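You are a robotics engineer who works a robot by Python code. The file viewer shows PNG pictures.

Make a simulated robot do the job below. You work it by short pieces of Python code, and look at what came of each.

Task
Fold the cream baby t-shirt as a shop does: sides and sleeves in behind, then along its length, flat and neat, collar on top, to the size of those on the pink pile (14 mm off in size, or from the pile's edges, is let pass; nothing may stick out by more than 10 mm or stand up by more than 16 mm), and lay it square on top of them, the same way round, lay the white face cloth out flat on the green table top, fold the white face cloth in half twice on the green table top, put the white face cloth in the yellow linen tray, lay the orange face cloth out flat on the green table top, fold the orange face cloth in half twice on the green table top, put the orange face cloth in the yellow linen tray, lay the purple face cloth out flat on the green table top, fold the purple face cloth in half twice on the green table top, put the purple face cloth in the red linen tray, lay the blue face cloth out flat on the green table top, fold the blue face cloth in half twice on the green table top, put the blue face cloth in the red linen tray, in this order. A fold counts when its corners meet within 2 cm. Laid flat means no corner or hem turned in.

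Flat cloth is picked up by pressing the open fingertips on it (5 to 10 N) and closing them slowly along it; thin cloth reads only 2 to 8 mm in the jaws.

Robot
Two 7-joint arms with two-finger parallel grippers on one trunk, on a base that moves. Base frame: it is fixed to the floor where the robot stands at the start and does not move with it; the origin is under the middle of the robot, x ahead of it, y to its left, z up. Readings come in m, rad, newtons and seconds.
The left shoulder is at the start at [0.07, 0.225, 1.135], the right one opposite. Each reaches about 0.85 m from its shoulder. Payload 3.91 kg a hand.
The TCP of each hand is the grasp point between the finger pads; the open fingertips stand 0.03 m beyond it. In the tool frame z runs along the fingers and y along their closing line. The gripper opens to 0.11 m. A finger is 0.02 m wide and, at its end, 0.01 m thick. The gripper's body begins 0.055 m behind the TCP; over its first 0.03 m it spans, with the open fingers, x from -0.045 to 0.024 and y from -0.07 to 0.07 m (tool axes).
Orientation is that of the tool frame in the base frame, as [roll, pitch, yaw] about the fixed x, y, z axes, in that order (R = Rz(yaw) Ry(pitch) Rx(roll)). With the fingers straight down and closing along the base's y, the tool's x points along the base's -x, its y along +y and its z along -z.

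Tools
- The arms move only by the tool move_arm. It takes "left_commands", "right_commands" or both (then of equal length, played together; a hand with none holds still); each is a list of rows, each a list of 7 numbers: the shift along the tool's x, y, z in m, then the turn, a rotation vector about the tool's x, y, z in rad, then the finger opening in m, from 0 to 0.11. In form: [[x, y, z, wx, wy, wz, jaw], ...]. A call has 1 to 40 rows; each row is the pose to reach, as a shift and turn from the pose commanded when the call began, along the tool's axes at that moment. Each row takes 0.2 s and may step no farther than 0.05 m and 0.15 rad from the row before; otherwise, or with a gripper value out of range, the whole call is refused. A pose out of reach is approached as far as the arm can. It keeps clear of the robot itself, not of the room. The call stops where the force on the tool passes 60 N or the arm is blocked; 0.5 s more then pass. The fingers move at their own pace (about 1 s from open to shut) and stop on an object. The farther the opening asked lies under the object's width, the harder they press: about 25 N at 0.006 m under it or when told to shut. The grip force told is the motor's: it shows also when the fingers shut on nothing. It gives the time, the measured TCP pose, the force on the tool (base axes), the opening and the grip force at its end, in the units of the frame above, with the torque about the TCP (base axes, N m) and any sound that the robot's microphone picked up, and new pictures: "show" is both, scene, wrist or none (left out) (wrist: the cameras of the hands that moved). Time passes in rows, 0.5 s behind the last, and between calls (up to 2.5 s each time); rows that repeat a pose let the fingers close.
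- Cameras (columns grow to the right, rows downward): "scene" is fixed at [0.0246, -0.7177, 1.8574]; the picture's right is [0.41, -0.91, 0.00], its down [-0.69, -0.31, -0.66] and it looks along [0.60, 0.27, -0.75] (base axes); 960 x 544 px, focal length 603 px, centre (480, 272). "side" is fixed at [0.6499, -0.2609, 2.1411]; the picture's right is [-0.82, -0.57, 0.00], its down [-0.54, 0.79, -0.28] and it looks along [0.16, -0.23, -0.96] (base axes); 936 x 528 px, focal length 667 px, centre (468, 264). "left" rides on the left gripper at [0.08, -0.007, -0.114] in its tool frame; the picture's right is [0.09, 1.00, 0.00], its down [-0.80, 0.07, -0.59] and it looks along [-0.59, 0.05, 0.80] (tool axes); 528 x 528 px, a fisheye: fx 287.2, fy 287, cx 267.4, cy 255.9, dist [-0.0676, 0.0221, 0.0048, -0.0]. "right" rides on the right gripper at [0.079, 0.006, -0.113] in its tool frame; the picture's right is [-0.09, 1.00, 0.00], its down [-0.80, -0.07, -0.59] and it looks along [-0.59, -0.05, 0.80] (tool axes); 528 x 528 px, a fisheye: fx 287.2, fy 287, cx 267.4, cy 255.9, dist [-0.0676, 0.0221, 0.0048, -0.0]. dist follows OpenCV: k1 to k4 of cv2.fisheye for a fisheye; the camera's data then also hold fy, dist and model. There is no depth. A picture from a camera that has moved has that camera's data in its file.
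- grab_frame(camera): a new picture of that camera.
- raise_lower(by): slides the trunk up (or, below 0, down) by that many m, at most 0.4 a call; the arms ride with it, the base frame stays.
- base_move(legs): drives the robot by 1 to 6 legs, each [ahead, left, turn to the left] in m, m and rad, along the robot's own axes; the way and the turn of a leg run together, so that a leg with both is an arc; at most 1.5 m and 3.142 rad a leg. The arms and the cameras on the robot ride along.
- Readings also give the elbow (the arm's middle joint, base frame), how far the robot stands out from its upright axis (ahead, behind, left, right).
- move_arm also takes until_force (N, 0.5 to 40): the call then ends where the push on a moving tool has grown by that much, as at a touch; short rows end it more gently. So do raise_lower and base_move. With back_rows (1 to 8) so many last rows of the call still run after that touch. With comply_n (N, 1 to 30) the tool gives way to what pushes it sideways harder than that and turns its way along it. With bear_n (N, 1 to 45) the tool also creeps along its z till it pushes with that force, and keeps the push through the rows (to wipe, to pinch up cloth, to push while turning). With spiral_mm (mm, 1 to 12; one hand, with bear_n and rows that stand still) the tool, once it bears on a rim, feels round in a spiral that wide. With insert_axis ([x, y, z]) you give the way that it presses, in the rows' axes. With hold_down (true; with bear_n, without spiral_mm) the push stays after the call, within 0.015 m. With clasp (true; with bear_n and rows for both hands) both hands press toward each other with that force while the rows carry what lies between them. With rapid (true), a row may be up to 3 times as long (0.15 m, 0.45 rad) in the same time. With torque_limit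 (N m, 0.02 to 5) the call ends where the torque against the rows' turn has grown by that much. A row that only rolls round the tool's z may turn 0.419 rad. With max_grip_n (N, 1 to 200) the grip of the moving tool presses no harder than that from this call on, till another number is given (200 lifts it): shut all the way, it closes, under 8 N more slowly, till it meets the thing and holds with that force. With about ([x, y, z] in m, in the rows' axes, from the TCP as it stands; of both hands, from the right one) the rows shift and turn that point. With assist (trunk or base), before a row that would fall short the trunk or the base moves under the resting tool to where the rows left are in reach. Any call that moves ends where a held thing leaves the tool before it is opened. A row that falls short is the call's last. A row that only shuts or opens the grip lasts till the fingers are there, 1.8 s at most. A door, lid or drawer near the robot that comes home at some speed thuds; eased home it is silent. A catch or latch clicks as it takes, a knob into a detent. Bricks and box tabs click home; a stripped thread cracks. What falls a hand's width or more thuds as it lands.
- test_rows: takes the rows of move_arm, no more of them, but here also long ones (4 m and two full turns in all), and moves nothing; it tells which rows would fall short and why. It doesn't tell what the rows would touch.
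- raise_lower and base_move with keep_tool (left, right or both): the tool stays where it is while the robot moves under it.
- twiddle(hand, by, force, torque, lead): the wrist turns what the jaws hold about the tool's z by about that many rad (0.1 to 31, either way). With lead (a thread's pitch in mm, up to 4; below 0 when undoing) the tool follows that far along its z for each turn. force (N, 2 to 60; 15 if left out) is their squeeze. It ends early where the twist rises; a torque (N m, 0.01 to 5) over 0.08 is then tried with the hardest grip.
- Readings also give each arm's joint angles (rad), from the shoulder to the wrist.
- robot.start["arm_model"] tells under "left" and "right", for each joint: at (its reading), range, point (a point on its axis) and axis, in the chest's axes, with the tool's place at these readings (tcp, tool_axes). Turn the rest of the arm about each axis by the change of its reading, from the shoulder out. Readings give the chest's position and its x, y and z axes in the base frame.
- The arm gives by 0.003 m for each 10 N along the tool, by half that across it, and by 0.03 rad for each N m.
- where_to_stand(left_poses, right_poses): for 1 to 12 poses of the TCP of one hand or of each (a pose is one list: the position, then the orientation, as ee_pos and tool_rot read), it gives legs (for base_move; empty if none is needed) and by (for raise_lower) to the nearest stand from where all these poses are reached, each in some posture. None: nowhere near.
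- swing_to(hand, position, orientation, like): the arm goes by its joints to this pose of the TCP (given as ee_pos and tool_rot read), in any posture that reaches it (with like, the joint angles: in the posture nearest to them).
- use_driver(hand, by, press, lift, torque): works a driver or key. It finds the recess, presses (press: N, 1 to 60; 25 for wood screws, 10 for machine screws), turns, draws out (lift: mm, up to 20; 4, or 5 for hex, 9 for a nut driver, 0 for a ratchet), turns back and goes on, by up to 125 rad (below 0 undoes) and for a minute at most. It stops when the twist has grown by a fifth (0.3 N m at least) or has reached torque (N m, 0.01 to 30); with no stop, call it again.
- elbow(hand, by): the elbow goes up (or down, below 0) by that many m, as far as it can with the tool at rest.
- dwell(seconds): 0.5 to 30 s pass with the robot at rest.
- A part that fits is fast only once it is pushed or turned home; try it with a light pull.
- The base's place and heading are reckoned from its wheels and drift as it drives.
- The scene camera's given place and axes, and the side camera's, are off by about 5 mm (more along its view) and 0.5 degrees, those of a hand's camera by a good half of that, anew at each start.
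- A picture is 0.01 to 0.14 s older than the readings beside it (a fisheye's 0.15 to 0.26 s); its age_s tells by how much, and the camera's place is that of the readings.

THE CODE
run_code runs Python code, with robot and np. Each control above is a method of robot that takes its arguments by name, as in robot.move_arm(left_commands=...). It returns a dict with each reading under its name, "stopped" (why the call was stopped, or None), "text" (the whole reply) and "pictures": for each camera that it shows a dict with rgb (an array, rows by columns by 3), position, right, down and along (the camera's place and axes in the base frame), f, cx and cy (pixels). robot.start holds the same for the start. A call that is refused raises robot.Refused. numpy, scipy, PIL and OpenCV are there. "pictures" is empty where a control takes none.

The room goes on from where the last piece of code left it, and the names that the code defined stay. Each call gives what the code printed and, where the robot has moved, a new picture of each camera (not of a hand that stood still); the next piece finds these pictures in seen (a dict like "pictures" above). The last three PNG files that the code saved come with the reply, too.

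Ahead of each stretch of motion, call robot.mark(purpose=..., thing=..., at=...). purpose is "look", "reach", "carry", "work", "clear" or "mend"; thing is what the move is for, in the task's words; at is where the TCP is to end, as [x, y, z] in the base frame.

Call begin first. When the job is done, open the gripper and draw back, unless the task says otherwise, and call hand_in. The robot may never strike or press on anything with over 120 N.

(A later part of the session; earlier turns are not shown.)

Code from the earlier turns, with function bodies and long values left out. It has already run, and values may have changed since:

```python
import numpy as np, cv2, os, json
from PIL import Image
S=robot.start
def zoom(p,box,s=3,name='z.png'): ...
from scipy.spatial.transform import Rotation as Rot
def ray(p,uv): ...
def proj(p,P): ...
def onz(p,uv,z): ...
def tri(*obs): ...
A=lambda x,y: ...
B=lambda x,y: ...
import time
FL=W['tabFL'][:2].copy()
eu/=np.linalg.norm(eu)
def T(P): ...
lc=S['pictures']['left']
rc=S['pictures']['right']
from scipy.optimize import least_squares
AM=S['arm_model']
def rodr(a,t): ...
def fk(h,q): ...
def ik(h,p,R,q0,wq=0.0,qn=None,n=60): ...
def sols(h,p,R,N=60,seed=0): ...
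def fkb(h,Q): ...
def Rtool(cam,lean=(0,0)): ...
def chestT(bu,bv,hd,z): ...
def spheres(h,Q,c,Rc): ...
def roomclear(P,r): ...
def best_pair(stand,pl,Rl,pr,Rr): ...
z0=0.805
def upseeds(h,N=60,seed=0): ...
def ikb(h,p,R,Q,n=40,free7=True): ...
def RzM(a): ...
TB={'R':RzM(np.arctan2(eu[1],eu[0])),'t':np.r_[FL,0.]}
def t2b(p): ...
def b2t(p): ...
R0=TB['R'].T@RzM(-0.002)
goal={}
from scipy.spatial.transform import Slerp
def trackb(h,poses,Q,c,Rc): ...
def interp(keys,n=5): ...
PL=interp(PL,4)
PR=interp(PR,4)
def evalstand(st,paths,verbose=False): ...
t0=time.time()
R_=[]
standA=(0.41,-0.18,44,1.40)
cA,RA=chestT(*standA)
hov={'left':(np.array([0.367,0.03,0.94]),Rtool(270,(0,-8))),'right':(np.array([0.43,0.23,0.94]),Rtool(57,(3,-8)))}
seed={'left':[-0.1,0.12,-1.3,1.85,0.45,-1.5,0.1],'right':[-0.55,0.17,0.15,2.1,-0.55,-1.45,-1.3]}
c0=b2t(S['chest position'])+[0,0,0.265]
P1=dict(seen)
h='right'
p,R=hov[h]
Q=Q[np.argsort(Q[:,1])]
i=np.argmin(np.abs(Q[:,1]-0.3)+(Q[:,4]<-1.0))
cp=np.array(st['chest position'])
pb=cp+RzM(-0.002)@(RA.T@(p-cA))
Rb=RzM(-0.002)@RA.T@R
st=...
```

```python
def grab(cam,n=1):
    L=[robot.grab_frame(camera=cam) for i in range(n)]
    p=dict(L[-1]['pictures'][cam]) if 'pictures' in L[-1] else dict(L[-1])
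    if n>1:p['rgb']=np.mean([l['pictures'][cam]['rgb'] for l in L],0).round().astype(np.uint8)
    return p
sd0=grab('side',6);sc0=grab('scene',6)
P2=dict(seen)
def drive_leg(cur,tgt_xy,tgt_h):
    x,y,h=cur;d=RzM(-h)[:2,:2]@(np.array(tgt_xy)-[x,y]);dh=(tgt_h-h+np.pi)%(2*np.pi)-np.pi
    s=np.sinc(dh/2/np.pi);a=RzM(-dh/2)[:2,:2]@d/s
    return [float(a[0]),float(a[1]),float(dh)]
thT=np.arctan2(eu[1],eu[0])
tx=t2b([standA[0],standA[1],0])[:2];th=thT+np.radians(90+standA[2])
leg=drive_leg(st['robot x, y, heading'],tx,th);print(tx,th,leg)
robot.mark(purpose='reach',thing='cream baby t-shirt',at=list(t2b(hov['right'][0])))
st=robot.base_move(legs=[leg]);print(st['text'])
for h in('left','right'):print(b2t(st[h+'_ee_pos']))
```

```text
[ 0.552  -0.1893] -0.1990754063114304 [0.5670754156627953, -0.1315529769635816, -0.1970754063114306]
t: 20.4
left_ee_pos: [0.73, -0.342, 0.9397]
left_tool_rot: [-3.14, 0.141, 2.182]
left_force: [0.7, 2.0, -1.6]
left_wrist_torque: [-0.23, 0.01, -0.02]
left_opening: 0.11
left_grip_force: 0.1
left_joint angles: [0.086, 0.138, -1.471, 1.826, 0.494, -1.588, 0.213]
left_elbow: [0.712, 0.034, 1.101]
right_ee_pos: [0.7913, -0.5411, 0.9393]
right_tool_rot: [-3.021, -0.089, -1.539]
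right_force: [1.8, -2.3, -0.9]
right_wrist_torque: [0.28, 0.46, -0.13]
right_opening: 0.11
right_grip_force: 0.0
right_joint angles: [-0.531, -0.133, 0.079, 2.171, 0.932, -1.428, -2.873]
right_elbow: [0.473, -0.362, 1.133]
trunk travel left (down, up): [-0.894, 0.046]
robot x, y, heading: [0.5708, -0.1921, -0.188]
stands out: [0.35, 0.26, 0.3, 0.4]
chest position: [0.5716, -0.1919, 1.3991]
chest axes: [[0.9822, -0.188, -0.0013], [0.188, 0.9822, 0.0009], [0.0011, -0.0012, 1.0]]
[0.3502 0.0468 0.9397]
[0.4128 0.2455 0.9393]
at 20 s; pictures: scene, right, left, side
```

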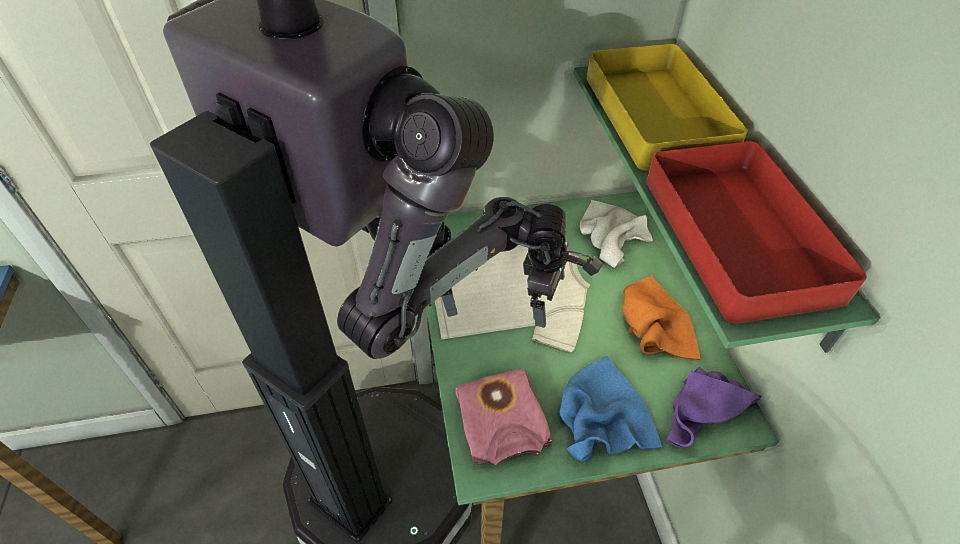

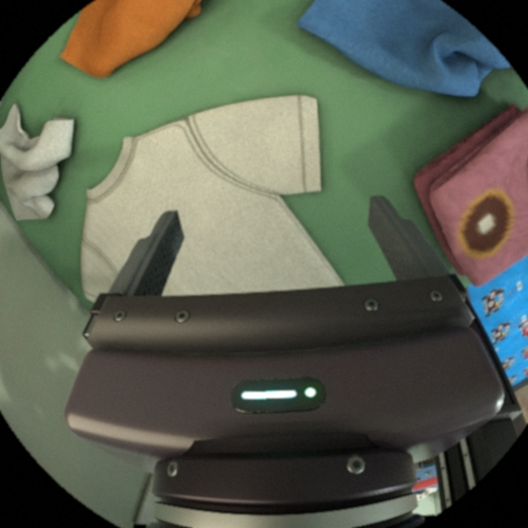

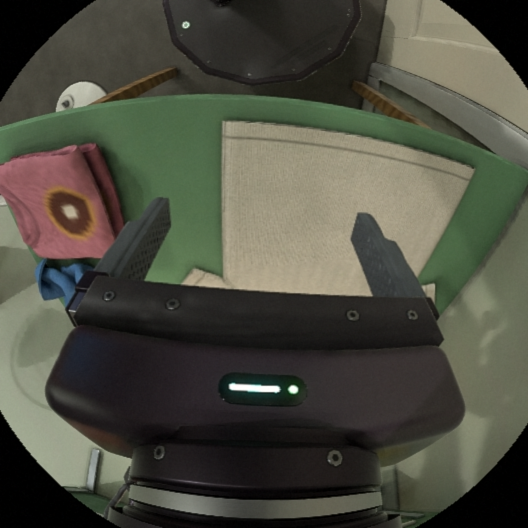

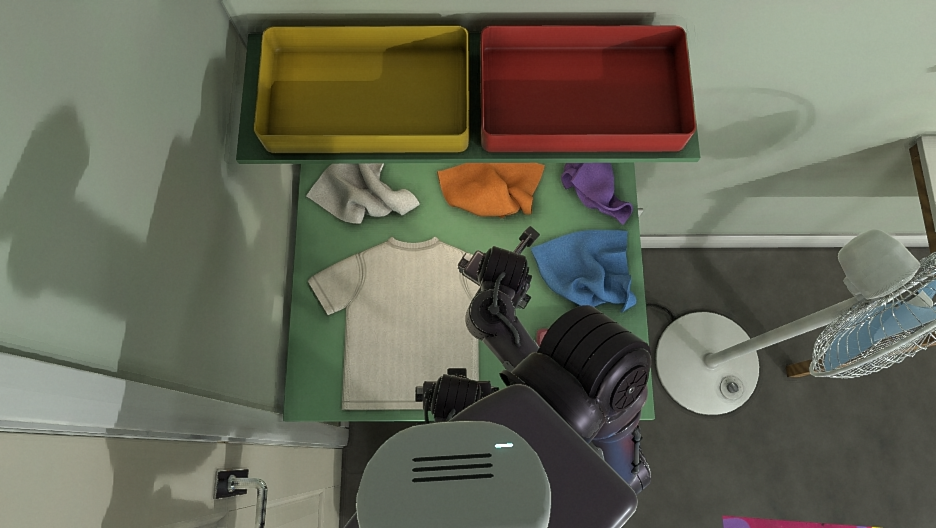

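```python
from PIL import ImageDraw
st1=st
rc1=grab('right',4);lc1=grab('left',4);sd1=grab('side',4);sc1=grab('scene',4)
def refine(p,uv,win=4,ch='RG'):
    im=p['rgb'].astype(np.float32)
    g={'RG':im[...,0],'G':im[...,1]-0.5*(im[...,0]+im[...,2]),'Y':im.mean(2),'B':im[...,2]-im[...,1]}[ch]
    c=np.array([[uv]],np.float32)
    cv2.cornerSubPix(np.ascontiguousarray(g),c,(win,win),(-1,-1),(3,40,0.01));return tuple(c[0,0].astype(float))
def montage(items,name,r=11,s=7,cols=9):
    n=len(items);w=(2*r+1)*s;M=Image.new('RGB',(cols*w,((n+cols-1)//cols)*w))
    for i,(lab,p,uv) in enumerate(items):
        x,y=int(round(uv[0])),int(round(uv[1]))
        c=Image.fromarray(p['rgb']).crop((x-r,y-r,x+r+1,y+r+1)).resize((w,w),Image.BICUBIC);d=ImageDraw.Draw(c)
        X,Y=(uv[0]-x+r+.5)*s,(uv[1]-y+r+.5)*s
        d.line([X-5,Y,X+5,Y],fill='red');d.line([X,Y-5,X,Y+5],fill='red');d.text((2,2),lab,fill='yellow')
        M.paste(c,((i%cols)*w,(i//cols)*w))
    M.save(name)
CAM={'sd':sd0,'sc':sc0,'r0':rc,'l0':lc,'rh':P1['right'],'r1':rc1,'l1':lc1}
raw={'sd':dict(hemL=(341.6,409),hemR=(478.6,408.5),slLt=A(229,729),slLb=A(282,819),slRt=A(774,726),slRb=A(719,817),apL=A(329,800),apR=A(672,797),colL=A(445,616),colR=A(563,616),tFL=A(165,1092),tFR=A(1130,1088)),
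'sc':dict(hemL=B(85,549),hemR=(441,338.5),slLt=B(320,463),slLb=B(261,500),slRt=B(437,797),slRb=B(341,767),apL=B(280,524),apR=B(347,735),colL=B(451,567),colR=B(481,638),tFL=B(54,479),tFR=B(163,1160),tBR=B(933,1016)),
'r1':dict(slRt=(317,97),slRb=(321,190.5),apR=(280,194.5),colL=(87,189),colR=(124,137)),
'l1':dict(hemR=(222.5,121.5),hemL=(474,169),slRb=(193,267),apR=(223,277)),
'rh':dict(hemR=(341,220.5),hemL=(377,272),slRt=(253,247),slRb=(283,246),tFR=(272,121)),
'r0':dict(hemR=(367.5,279.5),tFR=(273,145)),
'l0':dict(hemR=(94,209),slRb=(47.5,236),slRt=(27.5,236.5))}
OBS={};items=[]
for c,d in raw.items():
    for k,uv in d.items():
        w=refine(CAM[c],uv,3,'G' if k[0]=='t' else 'RG')
        if np.hypot(w[0]-uv[0],w[1]-uv[1])>2:w=uv
        OBS[c,k]=w;items.append((c+' '+k,CAM[c],w))
montage(items,'a.png')
zoom(rc1,(0,0,528,320),2.6,'b.png');zoom(lc1,(0,0,528,320),2.6,'c.png')
```

```text
at 20 s; pictures: a.png, b.png, c.png
```

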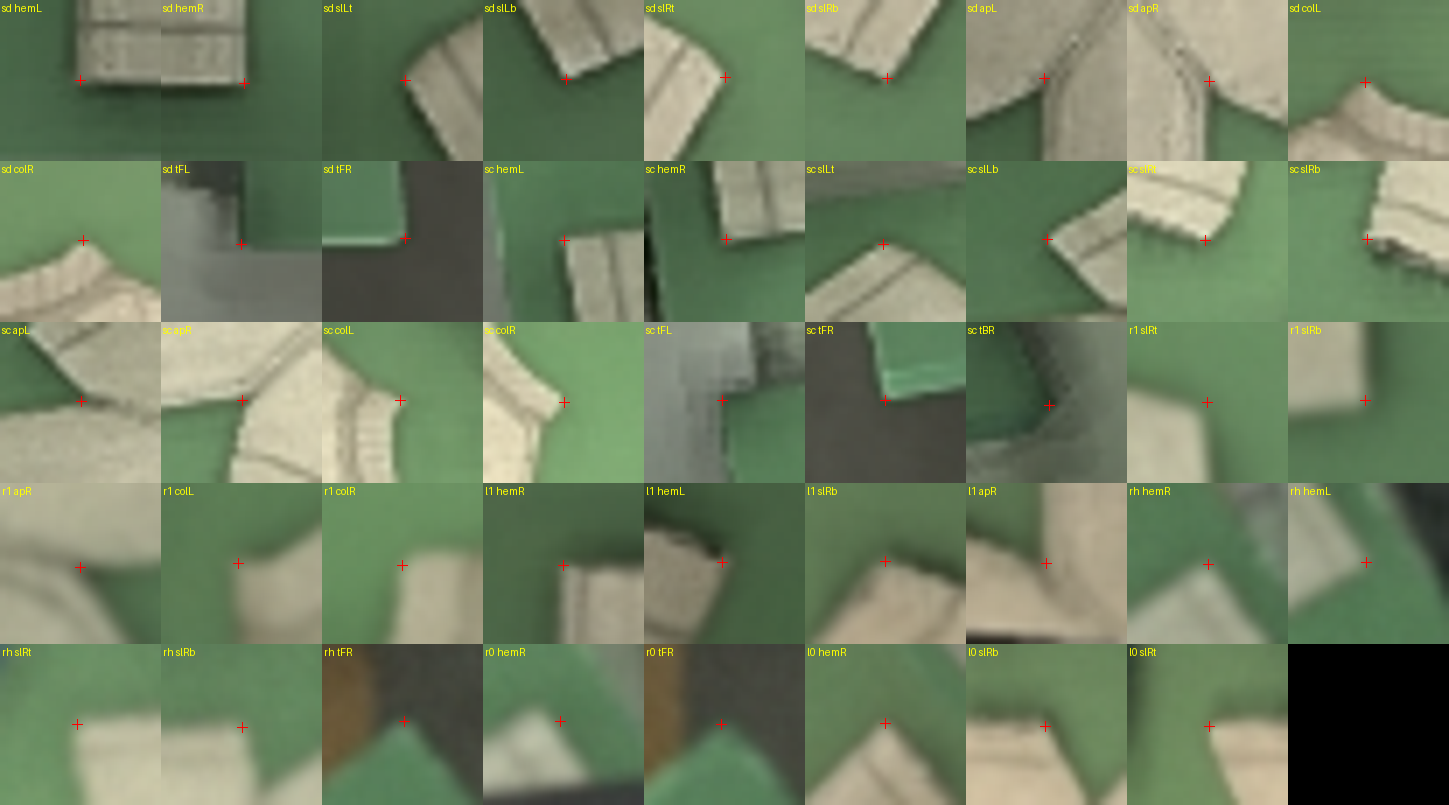

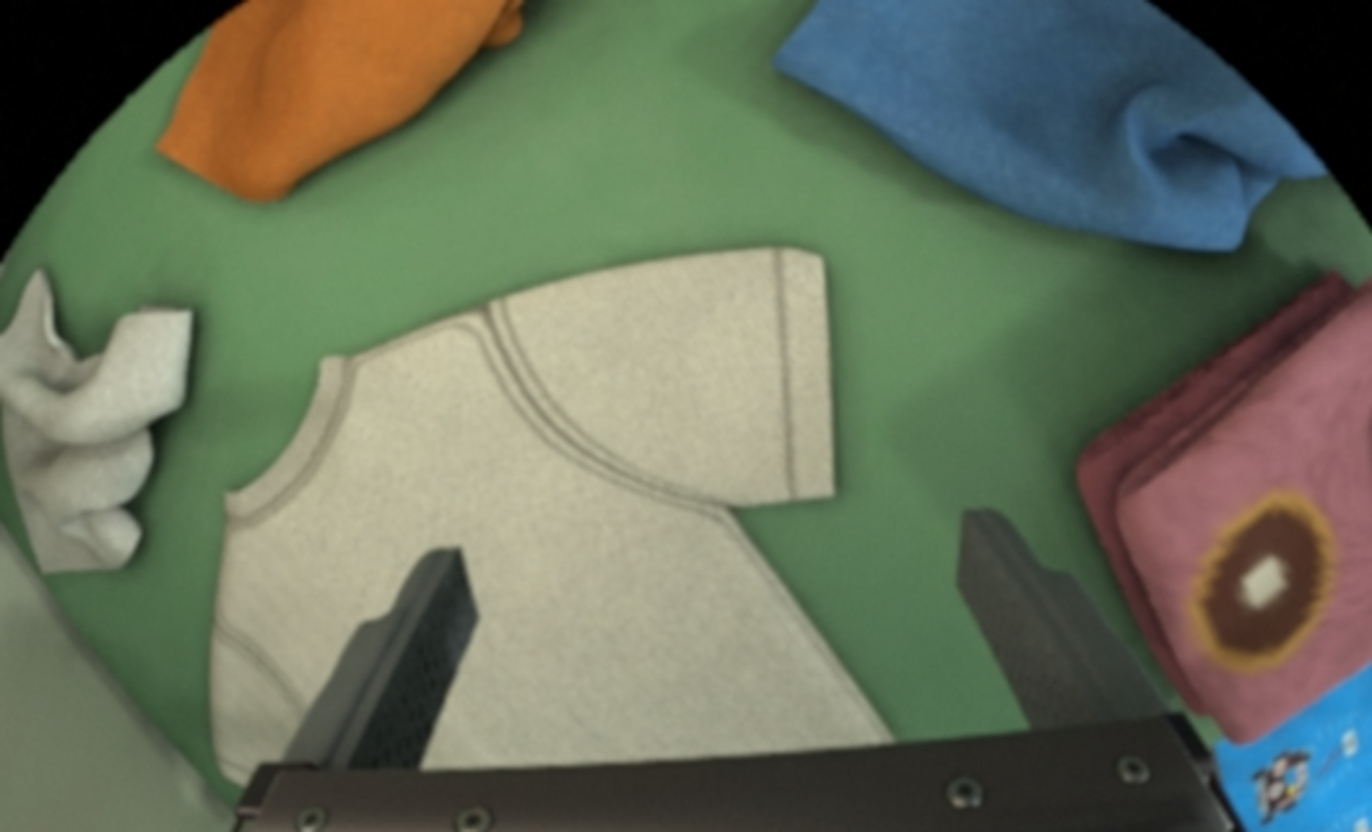

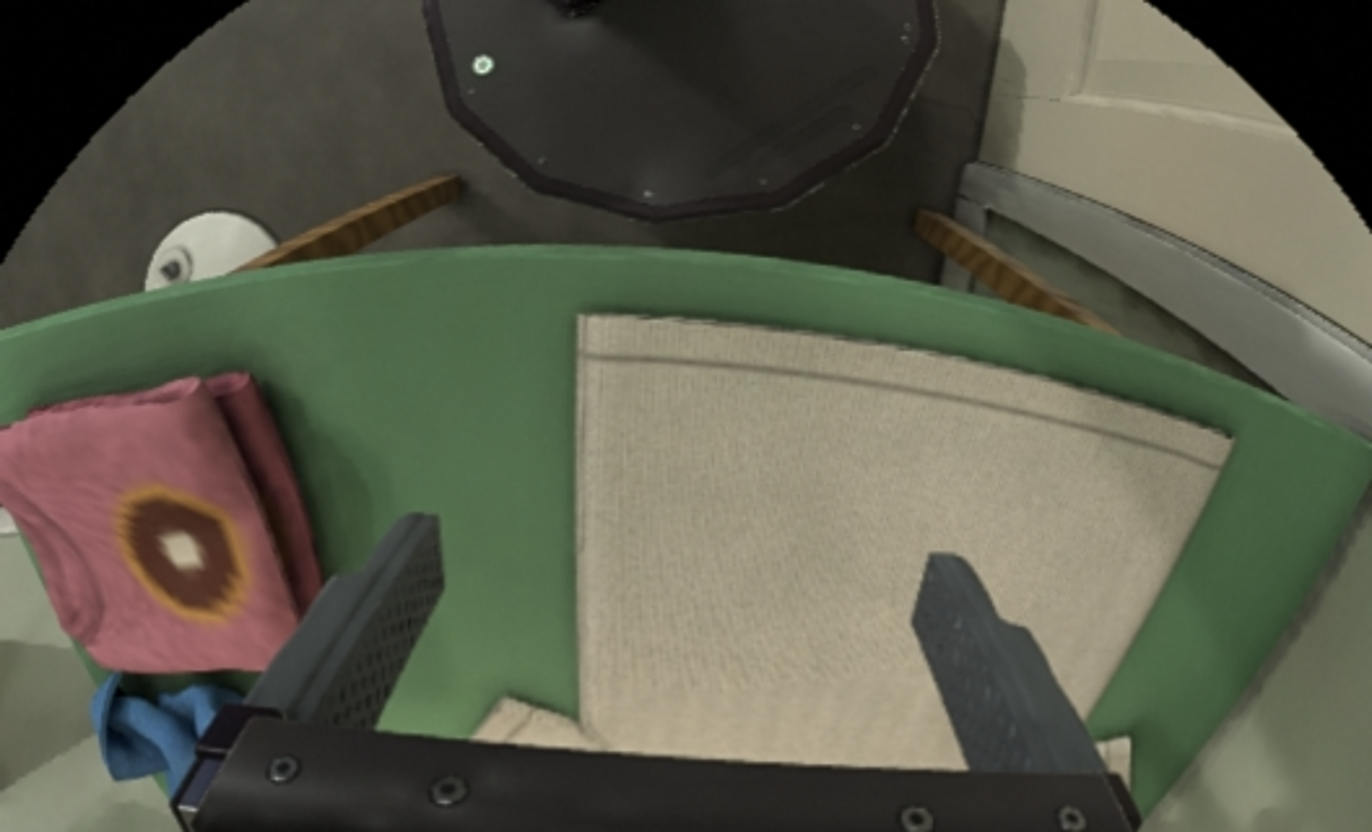

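```python
def adj(c,k,dx,dy): OBS[c,k]=(OBS[c,k][0]+dx/7,OBS[c,k][1]+dy/7)
for a in [('sd','apL',0,19),('sd','apR',-1,14),('sd','hemL',-2,4),('sd','colL',-2,3),('sd','colR',2,3),('sc','tFR',1,-15),('sc','tFL',3,-8),('r1','slRt',-6,4),('r1','colR',1,-14),('r1','slRb',3,3),('l1','hemL',5,0),('l1','apR',0,5),('r0','hemR',-20,-15),('rh','slRt',-5,-4),('sd','tFR',1,2),('sc','hemR',-3,2),('sc','hemL',0,-4),('sc','slRt',2,2),('r1','apR',5,0)]: adj(*a)
def blob(p,uv,r=8):
    x,y=int(uv[0]),int(uv[1]);im=p['rgb'][y-r:y+r+1,x-r:x+r+1].astype(float);g=im[...,2]
    w=np.clip(g-(g.max()+g.min())/2,0,None);Y,X=np.mgrid[y-r:y+r+1,x-r:x+r+1];return (w*X).sum()/w.sum(),(w*Y).sum()/w.sum()
for c,uv,r in [('sd',(566,364),7),('sc',(497,396),7),('r0',(289,258),7),('rh',(283,198),5),('l0',(24,178),5),('r1',(486,224),11),('l1',(69,212),10)]: OBS[c,'dot']=blob(CAM[c],uv,r)
OBS['sd','blue']=A(808,648);OBS['sc','blue']=B(522,807);OBS['r1','blue']=(773/2.6-.5,64/2.6-.5)
OBS['sd','or']=A(566,446);OBS['sc','or']=B(629,613);OBS['r1','or']=(156/2.6-.5,149/2.6-.5)
for k in('shelfFL','shelfFR','yelFL','redBR','redFL','whiteC','blueC2'):
    a,b={'shelfFL':(A(42,415),B(441,117)),'shelfFR':(A(1249,411),B(811,775)),'redBR':(A(1208,72),B(1141,613)),'redFL':(A(683,345),B(637,321)),'yelFL':(A(94,345),B(485,77)),'whiteC':(A(224,511),B(484,432)),'blueC2':(A(1059,601),B(652,1025))}[k];OBS['sd',k]=a;OBS['sc',k]=b
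def toolpose(st,h): return np.array(st[h+'_ee_pos']),Rot.from_euler('xyz',st[h+'_tool_rot']).as_matrix()
for h,p in(('left',lc1),('right',rc1)):
    t,R=toolpose(st1,h)
    print(h,[np.round((proj(p,t+R@np.array([x,y,0.03]))+.5)*2.6) for y in(-0.055,0.055) for x in (0.01,-0.01)])
    print('  cam in tool',R.T@(p['position']-t),R.T@p['along'])
    for nm,pp in(('sc',sc1),('sd',sd1)):print('  ',nm,[np.round(proj(pp,t+R@np.array([0,y,0.03])),1) for y in(-0.06,0.06)])
zoom(sc1,(400,240,620,360),5,'a.png');zoom(sd1,(400,220,560,430),5,'b.png')
```

```text
left [array([455., 515.]), array([461., 592.]), array([947., 554.]), array([926., 627.])]
  cam in tool [ 0.0793 -0.0078 -0.1136] [-0.593   0.0513  0.8035]
   sc [array([459.4, 305.4]), array([449.8, 261.6])]
   sd [array([489.9, 391.1]), array([424. , 391.8])]
right [array([458., 539.]), array([478., 614.]), array([956., 501.]), array([950., 580.])]
  cam in tool [ 0.0757  0.0045 -0.1131] [-0.5923 -0.055   0.8038]
   sc [array([564.6, 268.9]), array([546.9, 315.7])]
   sd [array([462.7, 268.7]), array([515.8, 302.7])]
at 20 s; pictures: a.png, b.png
```

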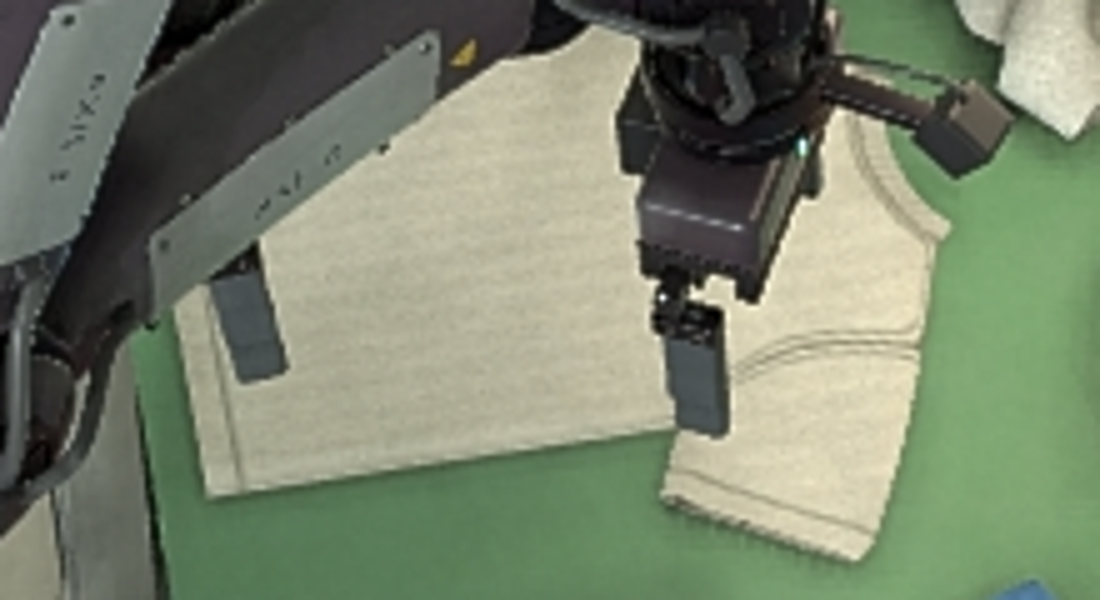

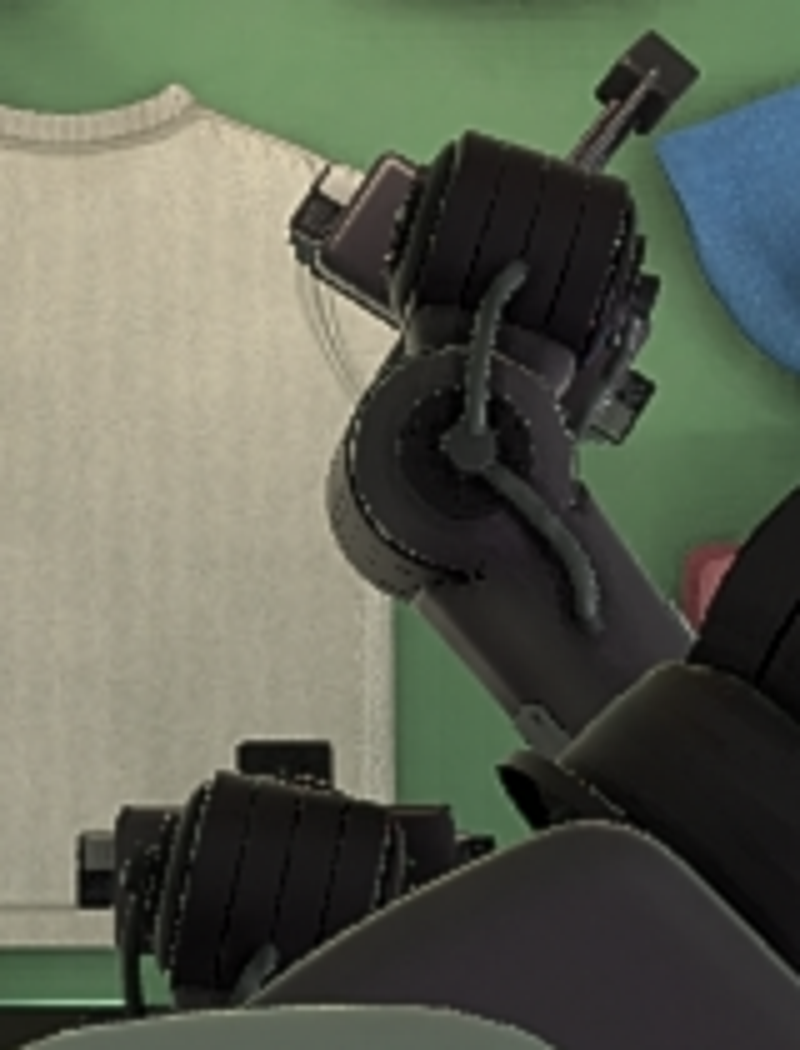

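```python
def camR(p): return np.c_[p['right'],p['down'],p['along']]
MOUNT={}
for h in('left','right'):
    t,R=toolpose(S,h);p=S['pictures'][h];MOUNT[h]=(R.T@camR(p),R.T@(p['position']-t))
def tool_from_cam(h,p):
    Rm,tm=MOUNT[h];R=camR(p)@Rm.T;return p['position']-R@tm,R
def withpose(p,pos,R):
    q=dict(p);q['position']=pos;q['right'],q['down'],q['along']=R[:,0],R[:,1],R[:,2];return q
def corr(p,d):
    R=camR(p);return withpose(p,p['position']+R@d[:3],R@Rot.from_rotvec(d[3:]).as_matrix())
def toW(p,e):
    R=RzM(e[2]);t=np.array([e[0],e[1],0]);return withpose(p,R.T@(p['position']-t),R.T@camR(p))
kind={'sd':('side',0),'sc':('scene',0),'r0':('right',0),'l0':('left',0),'rh':('right',0),'r1':('right',1),'l1':('left',1)}
flat=['hemL','hemR','slLt','slLb','slRt','slRb','apL','apR','colL','colR'];free=['dot','blue','or','shelfFL','shelfFR','yelFL','redBR','redFL','whiteC','blueC2']
FING={'left':[((0.009,-0.055,0.03),(437,515)),((-0.009,-0.055,0.03),(443,583)),((0.009,0.055,0.03),(930,554)),((-0.009,0.055,0.03),(912,622))],
'right':[((0.009,-0.055,0.03),(460,548)),((-0.009,-0.055,0.03),(479,615)),((0.009,0.055,0.03),(965,511)),((-0.009,0.055,0.03),(958,583))]}
EXTRA=[]
def unpack(x):
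    D={n:x[6*i:6*i+6] for i,n in enumerate(['side','scene','left','right'])};E=[x[24:27],x[27:30]];zt,Wd=x[30:32]
    P={'tFL':np.array([0,0,zt]),'tFR':np.array([Wd,0,zt]),'tBR':np.array([Wd,x[32],zt])};i=33
    for k in flat:P[k]=np.array([x[i],x[i+1],zt+0.003]);i+=2
    for k in free:P[k]=x[i:i+3];i+=3
    return D,E,P
def resid(x,verbose=False):
    D,E,P=unpack(x);r=[]
    C={c:toW(corr(CAM[c],D[k]),E[e]) for c,(k,e) in kind.items()}
    for (c,k),uv in OBS.items():
        d=proj(C[c],P[k])-uv;s=0.6 if (k in flat or k in('dot','tFR')) else 1.5
        if c in('r0','l0','rh'):s*=1.7
        r+=list(d/s)
        if verbose and np.abs(d).max()>1:print(c,k,np.round(d,1))
    for h,p in(('left',lc1),('right',rc1)):
        t,R=tool_from_cam(h,p);pc=corr(p,D[h])
        for q,uv in FING[h]:
            d=proj(pc,t+R@np.array(q))-(np.array(uv)/2.6-.5);r+=list(d/1.5)
            if verbose:print(h,'finger',np.round(d,1))
        q,uv={'left':((0,-0.064,0.03),(452.3,315.5)),'right':((0,0.064,0.03),(539.9,326.5))}[h]
        Pw=RzM(E[1][2]).T@(t+R@np.array(q)-[E[1][0],E[1][1],0]);d=proj(C['sc'],Pw)-uv;r+=list(d/0.8)
        if verbose:print(h,'tip in scene',np.round(d,1))
    for n in('side','scene'):r+=list(D[n]/[.006,.006,.015,.01,.01,.01])
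    for n in('left','right'):r+=list(D[n]/[.003,.003,.005,.006,.006,.006])
    for f in EXTRA:r+=list(f(D,E,P))
    return np.array(r)
x0=np.r_[np.zeros(24),FL,thT,FL,thT,0.771,0.744,0.61]
for k in flat:x0=np.r_[x0,b2t(onz(sd0,OBS['sd',k],0.775))[:2]]
for k in free:x0=np.r_[x0,b2t(tri((sd0,OBS['sd',k]),(sc0,OBS['sc',k]))[0])]
sol=least_squares(resid,x0,loss='soft_l1',x_scale=0.01);resid(sol.x,True)
D,E,PW=unpack(sol.x);print(D,E)
cov=np.linalg.inv(sol.jac.T@sol.jac);print('sd zt,W',np.sqrt(np.diag(cov))[27:33])
for k in PW:print(k,PW[k])
```

```text
sc tFL [-1.3 -0. ]
sc tBR [0.2 1.2]
r1 slRb [-0.1 -1. ]
l1 slRb [ 1.3 -0.1]
rh slRt [1.2 0.2]
r0 tFR [0.8 1.2]
l0 hemR [-1.3 -0.1]
sc blue [-1.3  0.3]
left finger [0.3 0.8]
left finger [0.3 1.3]
left finger [-1.2  0.3]
left finger [-1.1 -0.3]
left tip in scene [0.9 0.5]
right finger [0.4 0.3]
right finger [-0.1  0.4]
right finger [-3.   0.8]
right finger [-2.9  0.2]
right tip in scene [-0.8 -0.5]
{'side': array([-0.0003,  0.003 ,  0.0151, -0.0034,  0.0046, -0.0023]), 'scene': array([ 0.0026, -0.0025,  0.0199,  0.0061,  0.0059, -0.0056]), 'left': array([ 0.0036,  0.0032,  0.0013,  0.0089, -0.0025, -0.0009]), 'right': array([-0.0031,  0.0013,  0.0024,  0.0051,  0.0071, -0.0023])} [array([ 0.9769, -0.1167, -2.5343]), array([ 0.9848, -0.1163, -2.5314])]
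sd zt,W [0.0031 0.003  0.0051 0.0013 0.004  0.0044]
tFL [0.     0.     0.8008]
tFR [0.7208 0.     0.8008]
tBR [0.7208 0.6005 0.8008]
hemL [0.1123 0.0218 0.8038]
hemR [0.3783 0.0207 0.8038]
slLt [0.0305 0.2776 0.8038]
slLb [0.075  0.2073 0.8038]
slRt [0.4592 0.2795 0.8038]
slRb [0.4136 0.207  0.8038]
apL [0.1115 0.2198 0.8038]
apR [0.3792 0.2226 0.8038]
colL [0.2001 0.3723 0.8038]
colR [0.2901 0.3741 0.8038]
dot [0.5467 0.1028 0.8349]
blue [0.4871 0.3435 0.8129]
or [0.2931 0.5178 0.8104]
shelfFL [-0.0037  0.3769  1.1726]
shelfFR [0.7171 0.3747 1.1784]
yelFL [0.0448 0.3916 1.2347]
redBR [0.689  0.5618 1.2456]
redFL [0.3783 0.392  1.234 ]
whiteC [0.0153 0.4646 0.8038]
blueC2 [0.6911 0.3825 0.8075]
at 20 s; pictures: none, as the robot has not moved
```

```python
CAL={k:v.copy() for k,v in D.items()};EP=E[1].copy();ZT=0.8005
SD=toW(corr(sd0,CAL['side']),E[0]);SC=toW(corr(sc0,CAL['scene']),E[0])
def setEP(e):
    global EP;EP=np.array(e,float);TB['R']=RzM(EP[2]);TB['t']=np.array([EP[0],EP[1],0.])
setEP(EP)
def wc(name,p):
    if name=='side':q=dict(SD);q['rgb']=p['rgb'];return q
    if name=='scene':q=dict(SC);q['rgb']=p['rgb'];return q
    return toW(corr(p,CAL[name]),EP)
def rect(c,box,z,res=0.0005,grid=0.02,marks=(),lines=(),label=None):
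    u0,v0,u1,v1=box;us=np.arange(u0,u1,res)+res/2;vs=np.arange(v1,v0,-res)-res/2
    U,V=np.meshgrid(us,vs);uv=proj(c,np.stack([U,V,np.full_like(U,z)],-1)).astype(np.float32)
    im=Image.fromarray(cv2.remap(c['rgb'],uv[...,0],uv[...,1],cv2.INTER_CUBIC));d=ImageDraw.Draw(im,'RGBA')
    px=lambda u,v:((u-u0)/res,(v1-v)/res)
    if grid:
        for u in np.arange(np.ceil(u0/grid-1e-6),u1/grid)*grid:
            x=px(u,0)[0];d.line([x,0,x,im.height],fill=(255,255,255,45));d.text((x+1,im.height-11),'%d'%round(u*1000),fill='yellow')
        for v in np.arange(np.ceil(v0/grid-1e-6),v1/grid)*grid:
            y=px(0,v)[1];d.line([0,y,im.width,y],fill=(255,255,255,45));d.text((1,y-10),'%d'%round(v*1000),fill='yellow')
    for m in marks:
        x,y=px(m[0],m[1]);d.line([x-5,y,x+5,y],fill='red');d.line([x,y-5,x,y+5],fill='red')
    for l in lines:d.line([px(q[0],q[1]) for q in l],fill=(0,255,255,200))
    if label:d.text((30,2),label,fill='white')
    return im
def tile(ims,name,cols=None):
    cols=cols or len(ims);w=max(i.width for i in ims);h=max(i.height for i in ims)
    M=Image.new('RGB',(w*cols,h*((len(ims)+cols-1)//cols)))
    for i,m in enumerate(ims):M.paste(m,((i%cols)*w,(i//cols)*h))
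    M.save(name)
RH=toW(corr(CAM['rh'],CAL['right']),E[0]);R0c=toW(corr(rc,CAL['right']),E[0]);L1=wc('left',lc1);R1=wc('right',rc1)
bx=(0.46,0.0,0.72,0.22)
tile([rect(c,bx,0.828,0.0004,label=n) for n,c in(('side',SD),('scene',SC),('r0',R0c),('l1',L1))],'a.png',2)
rect(SD,(-0.03,-0.02,0.74,0.5),0.803,0.0006,0.05).save('b.png')
```

```text
at 20 s; pictures: a.png, b.png
```

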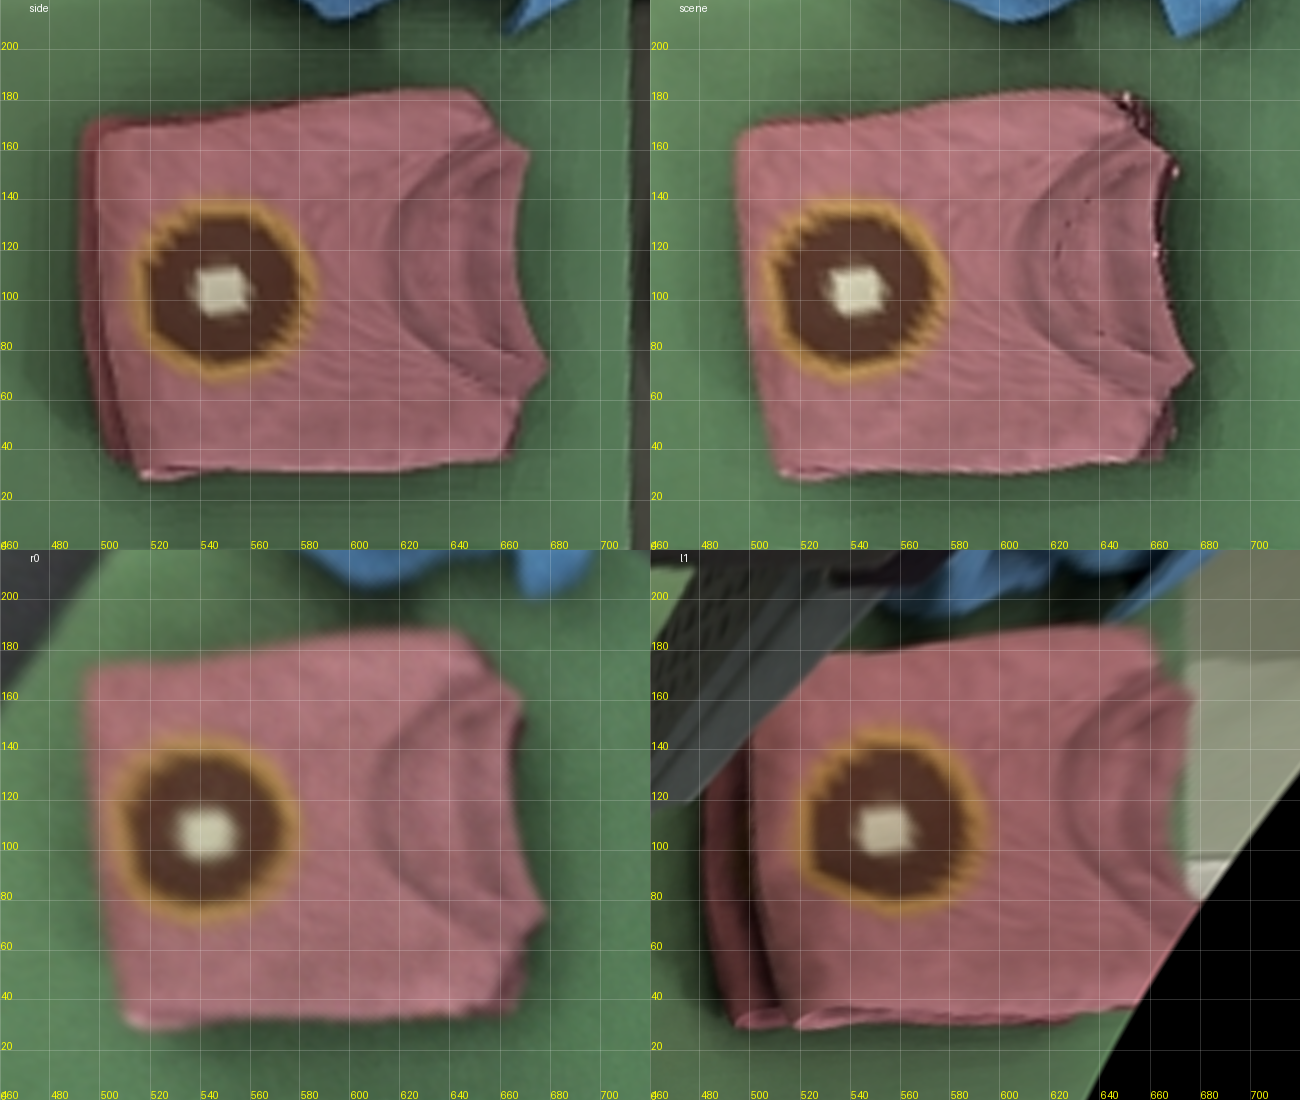

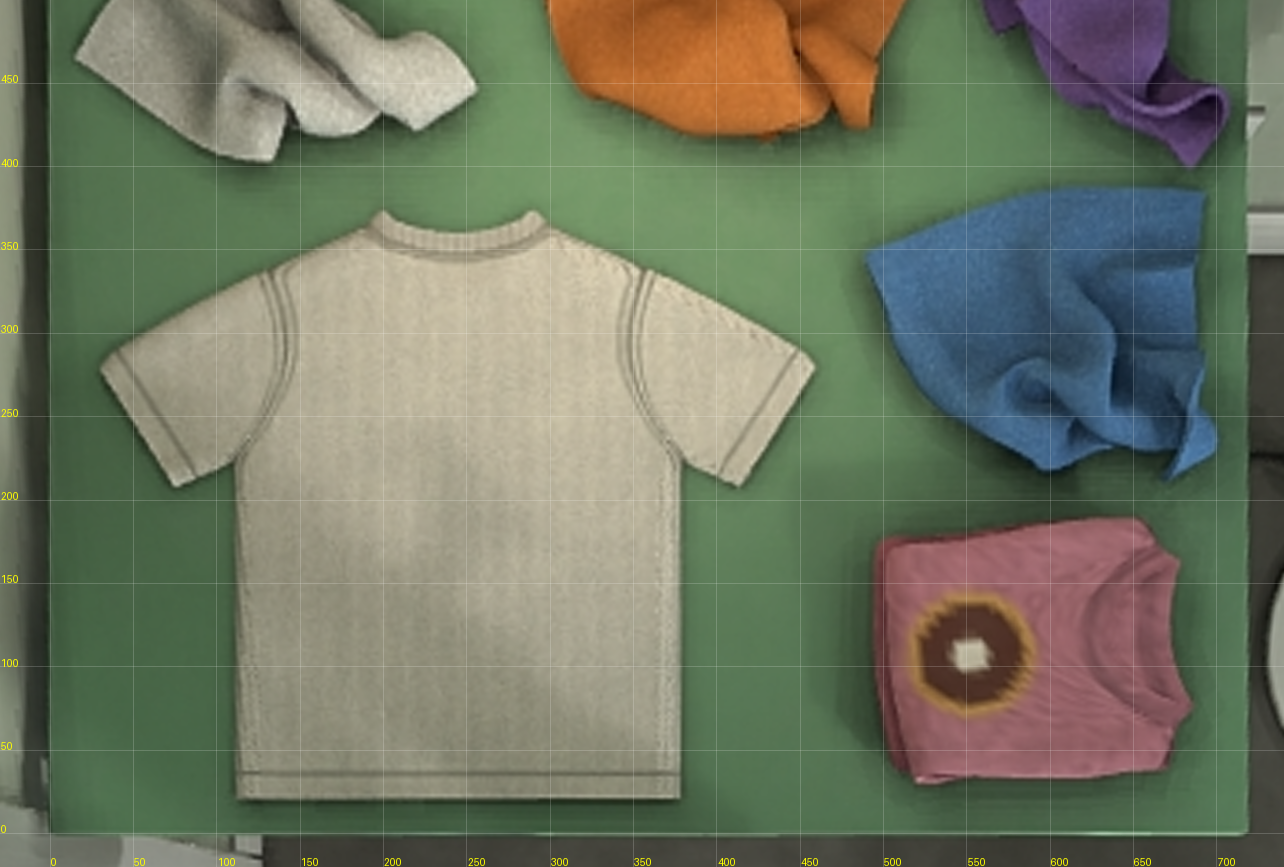

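```python
from scipy.interpolate import PchipInterpolator, CubicSpline
G={'st':st1,'jaw':{'left':0.11,'right':0.11},'off':{'left':0.,'right':0.}}
HS=('left','right')
def upd(r):
    if 'left_ee_pos' in r and 'right_ee_pos' in r:G['st']=r
    else:G['st']={**G['st'],**r}
def cur(h):
    t,R=toolpose(G['st'],h);R=TB['R'].T@R
    return b2t(t)+R[:,2]*G['off'][h],R,G['jaw'][h]
def rows_for(h,poses,start=None):
    p0,R0,_=start or cur(h)
    return [[*map(float,R0.T@(np.array(p)-p0)),*map(float,Rot.from_matrix(R0.T@R).as_rotvec()),float(np.clip(j,0,0.11))] for p,R,j in poses]
def ease(s): return s*s*(3-2*s)
def spl(keys,n,ts=None,e=True):
    P=np.array([k[0] for k in keys],float);R0=keys[0][1]
    V=np.array([Rot.from_matrix(k[1]@R0.T).as_rotvec() for k in keys]);J=np.array([k[2] for k in keys],float)
    if ts is None:
        d=np.maximum(np.linalg.norm(np.diff(P,axis=0),axis=1),0.3*np.linalg.norm(np.diff(V,axis=0),axis=1))+1e-4;ts=np.r_[0,np.cumsum(d)]/d.sum()
    s=np.arange(1,n+1)/n
    if e:s=0.75*ease(s)+0.25*s
    f=PchipInterpolator(ts,np.c_[P,V,J])(s)
    return [(x[:3],Rot.from_rotvec(x[3:6]).as_matrix()@R0,x[6]) for x in f]
def nrows(keys,v=0.028,w=0.085,lo=3):
    d=sum(max(np.linalg.norm(np.array(b[0])-a[0])/v,Rot.from_matrix(b[1]@a[1].T).magnitude()/w) for a,b in zip(keys[:-1],keys[1:]))
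    return int(np.clip(np.ceil(d),lo,40))
def stepjaw(poses,j0):
    # no jaw change under 3 mm between rows
    o=[];last=j0;n=len(poses)
    for i,(p,R,j) in enumerate(poses):
        k=i
        while k+1<n and abs(poses[k+1][2]-poses[k][2])>1e-5 and (poses[k+1][2]-poses[k][2])*(j-last)>=0:k+=1
        end=poses[k][2]
        if abs(j-last)>=0.0035: last=end if abs(end-j)<0.0035 else j
        o.append((p,R,last))
    return o
def show(r=None):
    s=G['st']
    if r is not None and r.get('stopped'):print('STOPPED:',r['stopped'])
    if r is not None:
        for l in r['text'].split('\n'):
            if not any(l.startswith(x) for x in('t:','left_','right_','trunk','robot x','stands','chest')):print('  >',l)
    for h in HS:
        t,R=toolpose(s,h);R=TB['R'].T@R
        print(h[0].upper(),'tcp',np.round(b2t(t),4),'cam %.0f'%(np.degrees(np.arctan2(R[1,0],R[0,0]))%360),'lean',np.round(-np.degrees(np.arcsin(R[:2,2])),1),'jaw %.4f'%s[h+'_opening'],'gf',s[h+'_grip_force'],'F',np.round(TB['R'].T@s[h+'_force'],1),'q',np.round(s[h+'_joint angles'],2),'elb',np.round(b2t(s[h+'_elbow']),2))
def mk(L,R):
    a={}
    for h,x in(('left',L),('right',R)):
        if x is not None:a[h+'_commands']=rows_for(h,stepjaw(x,G['jaw'][h]))
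    return a
def test(L=None,R=None):
    return robot.test_rows(**mk(L,R))['text']
def go(L=None,R=None,check=True,quiet=False,**kw):
    a=mk(L,R)
    if check:
        t=robot.test_rows(**a)['text']
        if 'short' in t:raise RuntimeError(t)
    r=robot.move_arm(**a,**kw);upd(r)
    for h in HS:
        if h+'_commands' in a:G['jaw'][h]=a[h+'_commands'][-1][6];G['off'][h]=0.0003*kw['bear_n'] if 'bear_n' in kw else 0.
    if not quiet:show(r)
    return r
def mark(purpose,thing,at): robot.mark(purpose=purpose,thing=thing,at=[float(x) for x in t2b(at)])
def bearing(v): return np.degrees(np.arctan2(v[1],v[0]))
r=robot.grab_frame(camera='left');print([k for k in r])
for h,p in(('left',lc1),('right',rc1)):print(h,b2t(tool_from_cam(h,p)[0]))
show()
# wall: vertical room corner in the two fixed cameras
def vline(c,uv):
    o,d=ray(c,uv);return o[:2],d[:2]/np.linalg.norm(d[:2])
zoom(sc0,(560,0,760,120),5,'a.png');zoom(sd0,(190,0,330,200),5,'b.png')
print('base in table frame',b2t(np.r_[st1['robot x, y, heading'][:2],0]),np.degrees(st1['robot x, y, heading'][2]-EP[2])%360-90)
```

```text
['stopped', 'text', 'taken', 'pictures']
left [0.3393 0.041  0.9394]
right [0.3987 0.2357 0.9381]
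L tcp [0.3381 0.0389 0.9397] cam 270 lean [-0.1 -8.1] jaw 0.1100 gf 0.1 F [-1.7 -1.2 -1.6] q [ 0.09  0.14 -1.47  1.83  0.49 -1.59  0.21] elb [ 0.14 -0.28  1.1 ]
R tcp [0.402  0.2372 0.9393] cam 57 lean [ 3. -8.] jaw 0.1100 gf 0.0 F [-0.2  2.9 -0.9] q [-0.53 -0.13  0.08  2.17  0.93 -1.43 -2.87] elb [ 0.56 -0.09  1.13]
base in table frame [ 0.3827 -0.1751  0.    ] 44.26483063462385
at 20 s; pictures: a.png, b.png
```

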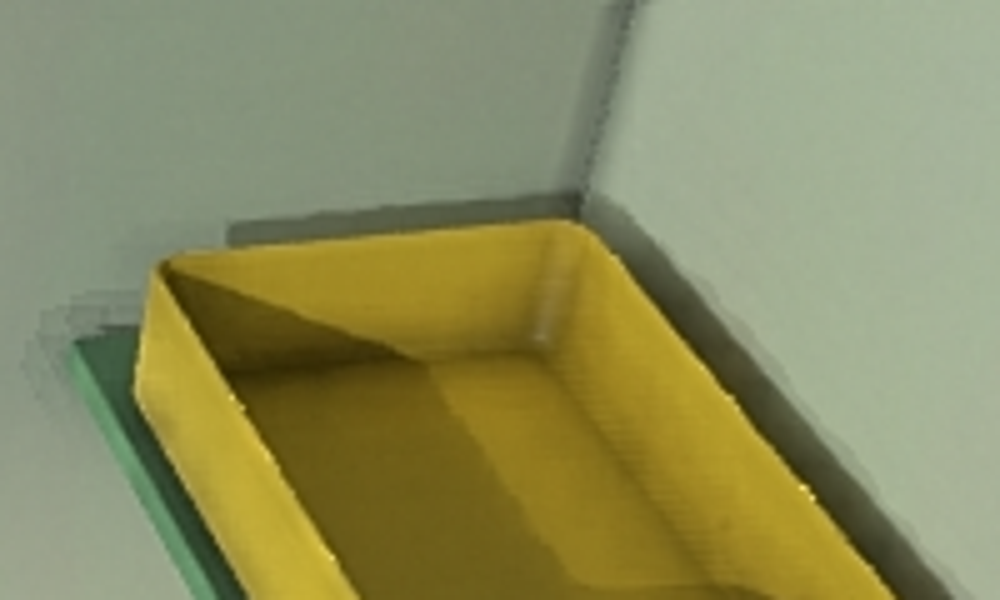

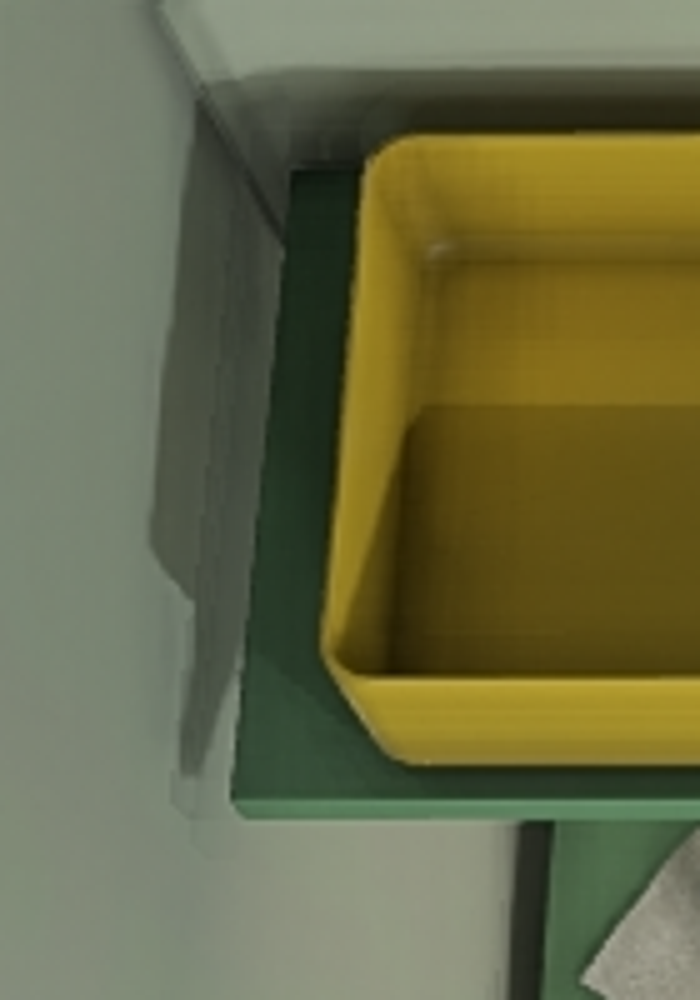

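```python
o1,d1=vline(SC,(560+608/5-.5,100/5-.5));o2,d2=vline(SD,(190+225/5-.5,140/5-.5))
s=np.linalg.solve(np.c_[d1,-d2],o2-o1);print('room corner',o1+s[0]*d1)
def cur(h):
    t,R=tool_from_cam(h,grab(h));R=TB['R'].T@R
    return b2t(t)+R[:,2]*G['off'][h],R,G['jaw'][h]
ZC=ZT+0.003+0.03   # TCP height with the tips on the shirt
uc=0.2453;HW=0.0755
def side_plan(sg):
    # sg=+1 right side, -1 left side
    Tp=np.array([uc+sg*0.2143,0.2787]);Bc=np.array([uc+sg*0.169,0.207]);a=(Tp-Bc)/np.linalg.norm(Tp-Bc);n=np.array([sg*a[1],-abs(a[0])])
    C=Tp+(Bc-Tp)*0.38
    return dict(far=dict(out=C-0.007*n,n=n,w=0.032,cam=bearing(a)),near=dict(out=np.array([uc+sg*(0.133-0.008),0.035]),n=np.array([sg*1.,0]),w=0.028,cam=270))
sp=side_plan(1);print(sp)
def pre(d,dz):
    c=d['out']-d['n']*d['w']/2;return (np.r_[c,ZC+dz],Rtool(d['cam']),d['w'])
n=8
Ld=spl([cur('left'),pre(sp['near'],0.012)],n);Rd_=spl([cur('right'),pre(sp['far'],0.012)],n)
def fold_rows(d,sg,uf,n,zend,lean,p0=None,k=0.8):
    foot=d['out']-d['n']*d['w'];r=abs(foot[0]-uf);o=[]
    camend=(180-d['cam'])%360
    for s in np.arange(1,n+1)/n:
        s=0.6*ease(s)+0.4*s;th=np.pi*s
        cam=d['cam']+((camend-d['cam']+180)%360-180)*(1-np.cos(th))/2
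        R=Rtool(cam,(-sg*lean*s,0));y=Rtool(cam)[:,1];y=y*np.sign(y[0])*sg
        tip=np.r_[uf+sg*r*np.cos(th),foot[1],ZT+0.003+k*r*np.sin(th)+zend*np.sin(th/2)]+y*0.003
        o.append((tip-R[:,2]*0.03,R,0.0))
    return o
Lf=fold_rows(sp['near'],1,uc+HW,16,0.009,15);Rf=fold_rows(sp['far'],1,uc+HW,16,0.008,15)
print(test(Ld,Rd_));print(test(Ld+Lf,Rd_+Rf))
```

```text
room corner [-0.0222  0.6059]
{'far': {'out': array([0.4365, 0.2552]), 'n': array([ 0.8454, -0.5341]), 'w': 0.032, 'cam': np.float64(57.71533698889477)}, 'near': {'out': array([0.3703, 0.035 ]), 'n': array([1., 0.]), 'w': 0.028, 'cam': 270}}
right hand would fall short: row 2, 3, 4, 5, 6, 7, 8 (row 2: the arm would meet the robot's body; short by 0.012 m and 0.017 rad; another posture of the arm reaches the last pose; with assist the robot looks for a place from which the rows are in reach)
right hand would fall short: row 2, 3, 4, 5, 6, 7, 8, 9, 10 (row 2: the arm would meet the robot's body; short by 0.012 m and 0.017 rad; another posture of the arm reaches the last pose; with assist the robot looks for a place from which the rows are in reach)
at 20 s; pictures: scene, side
```

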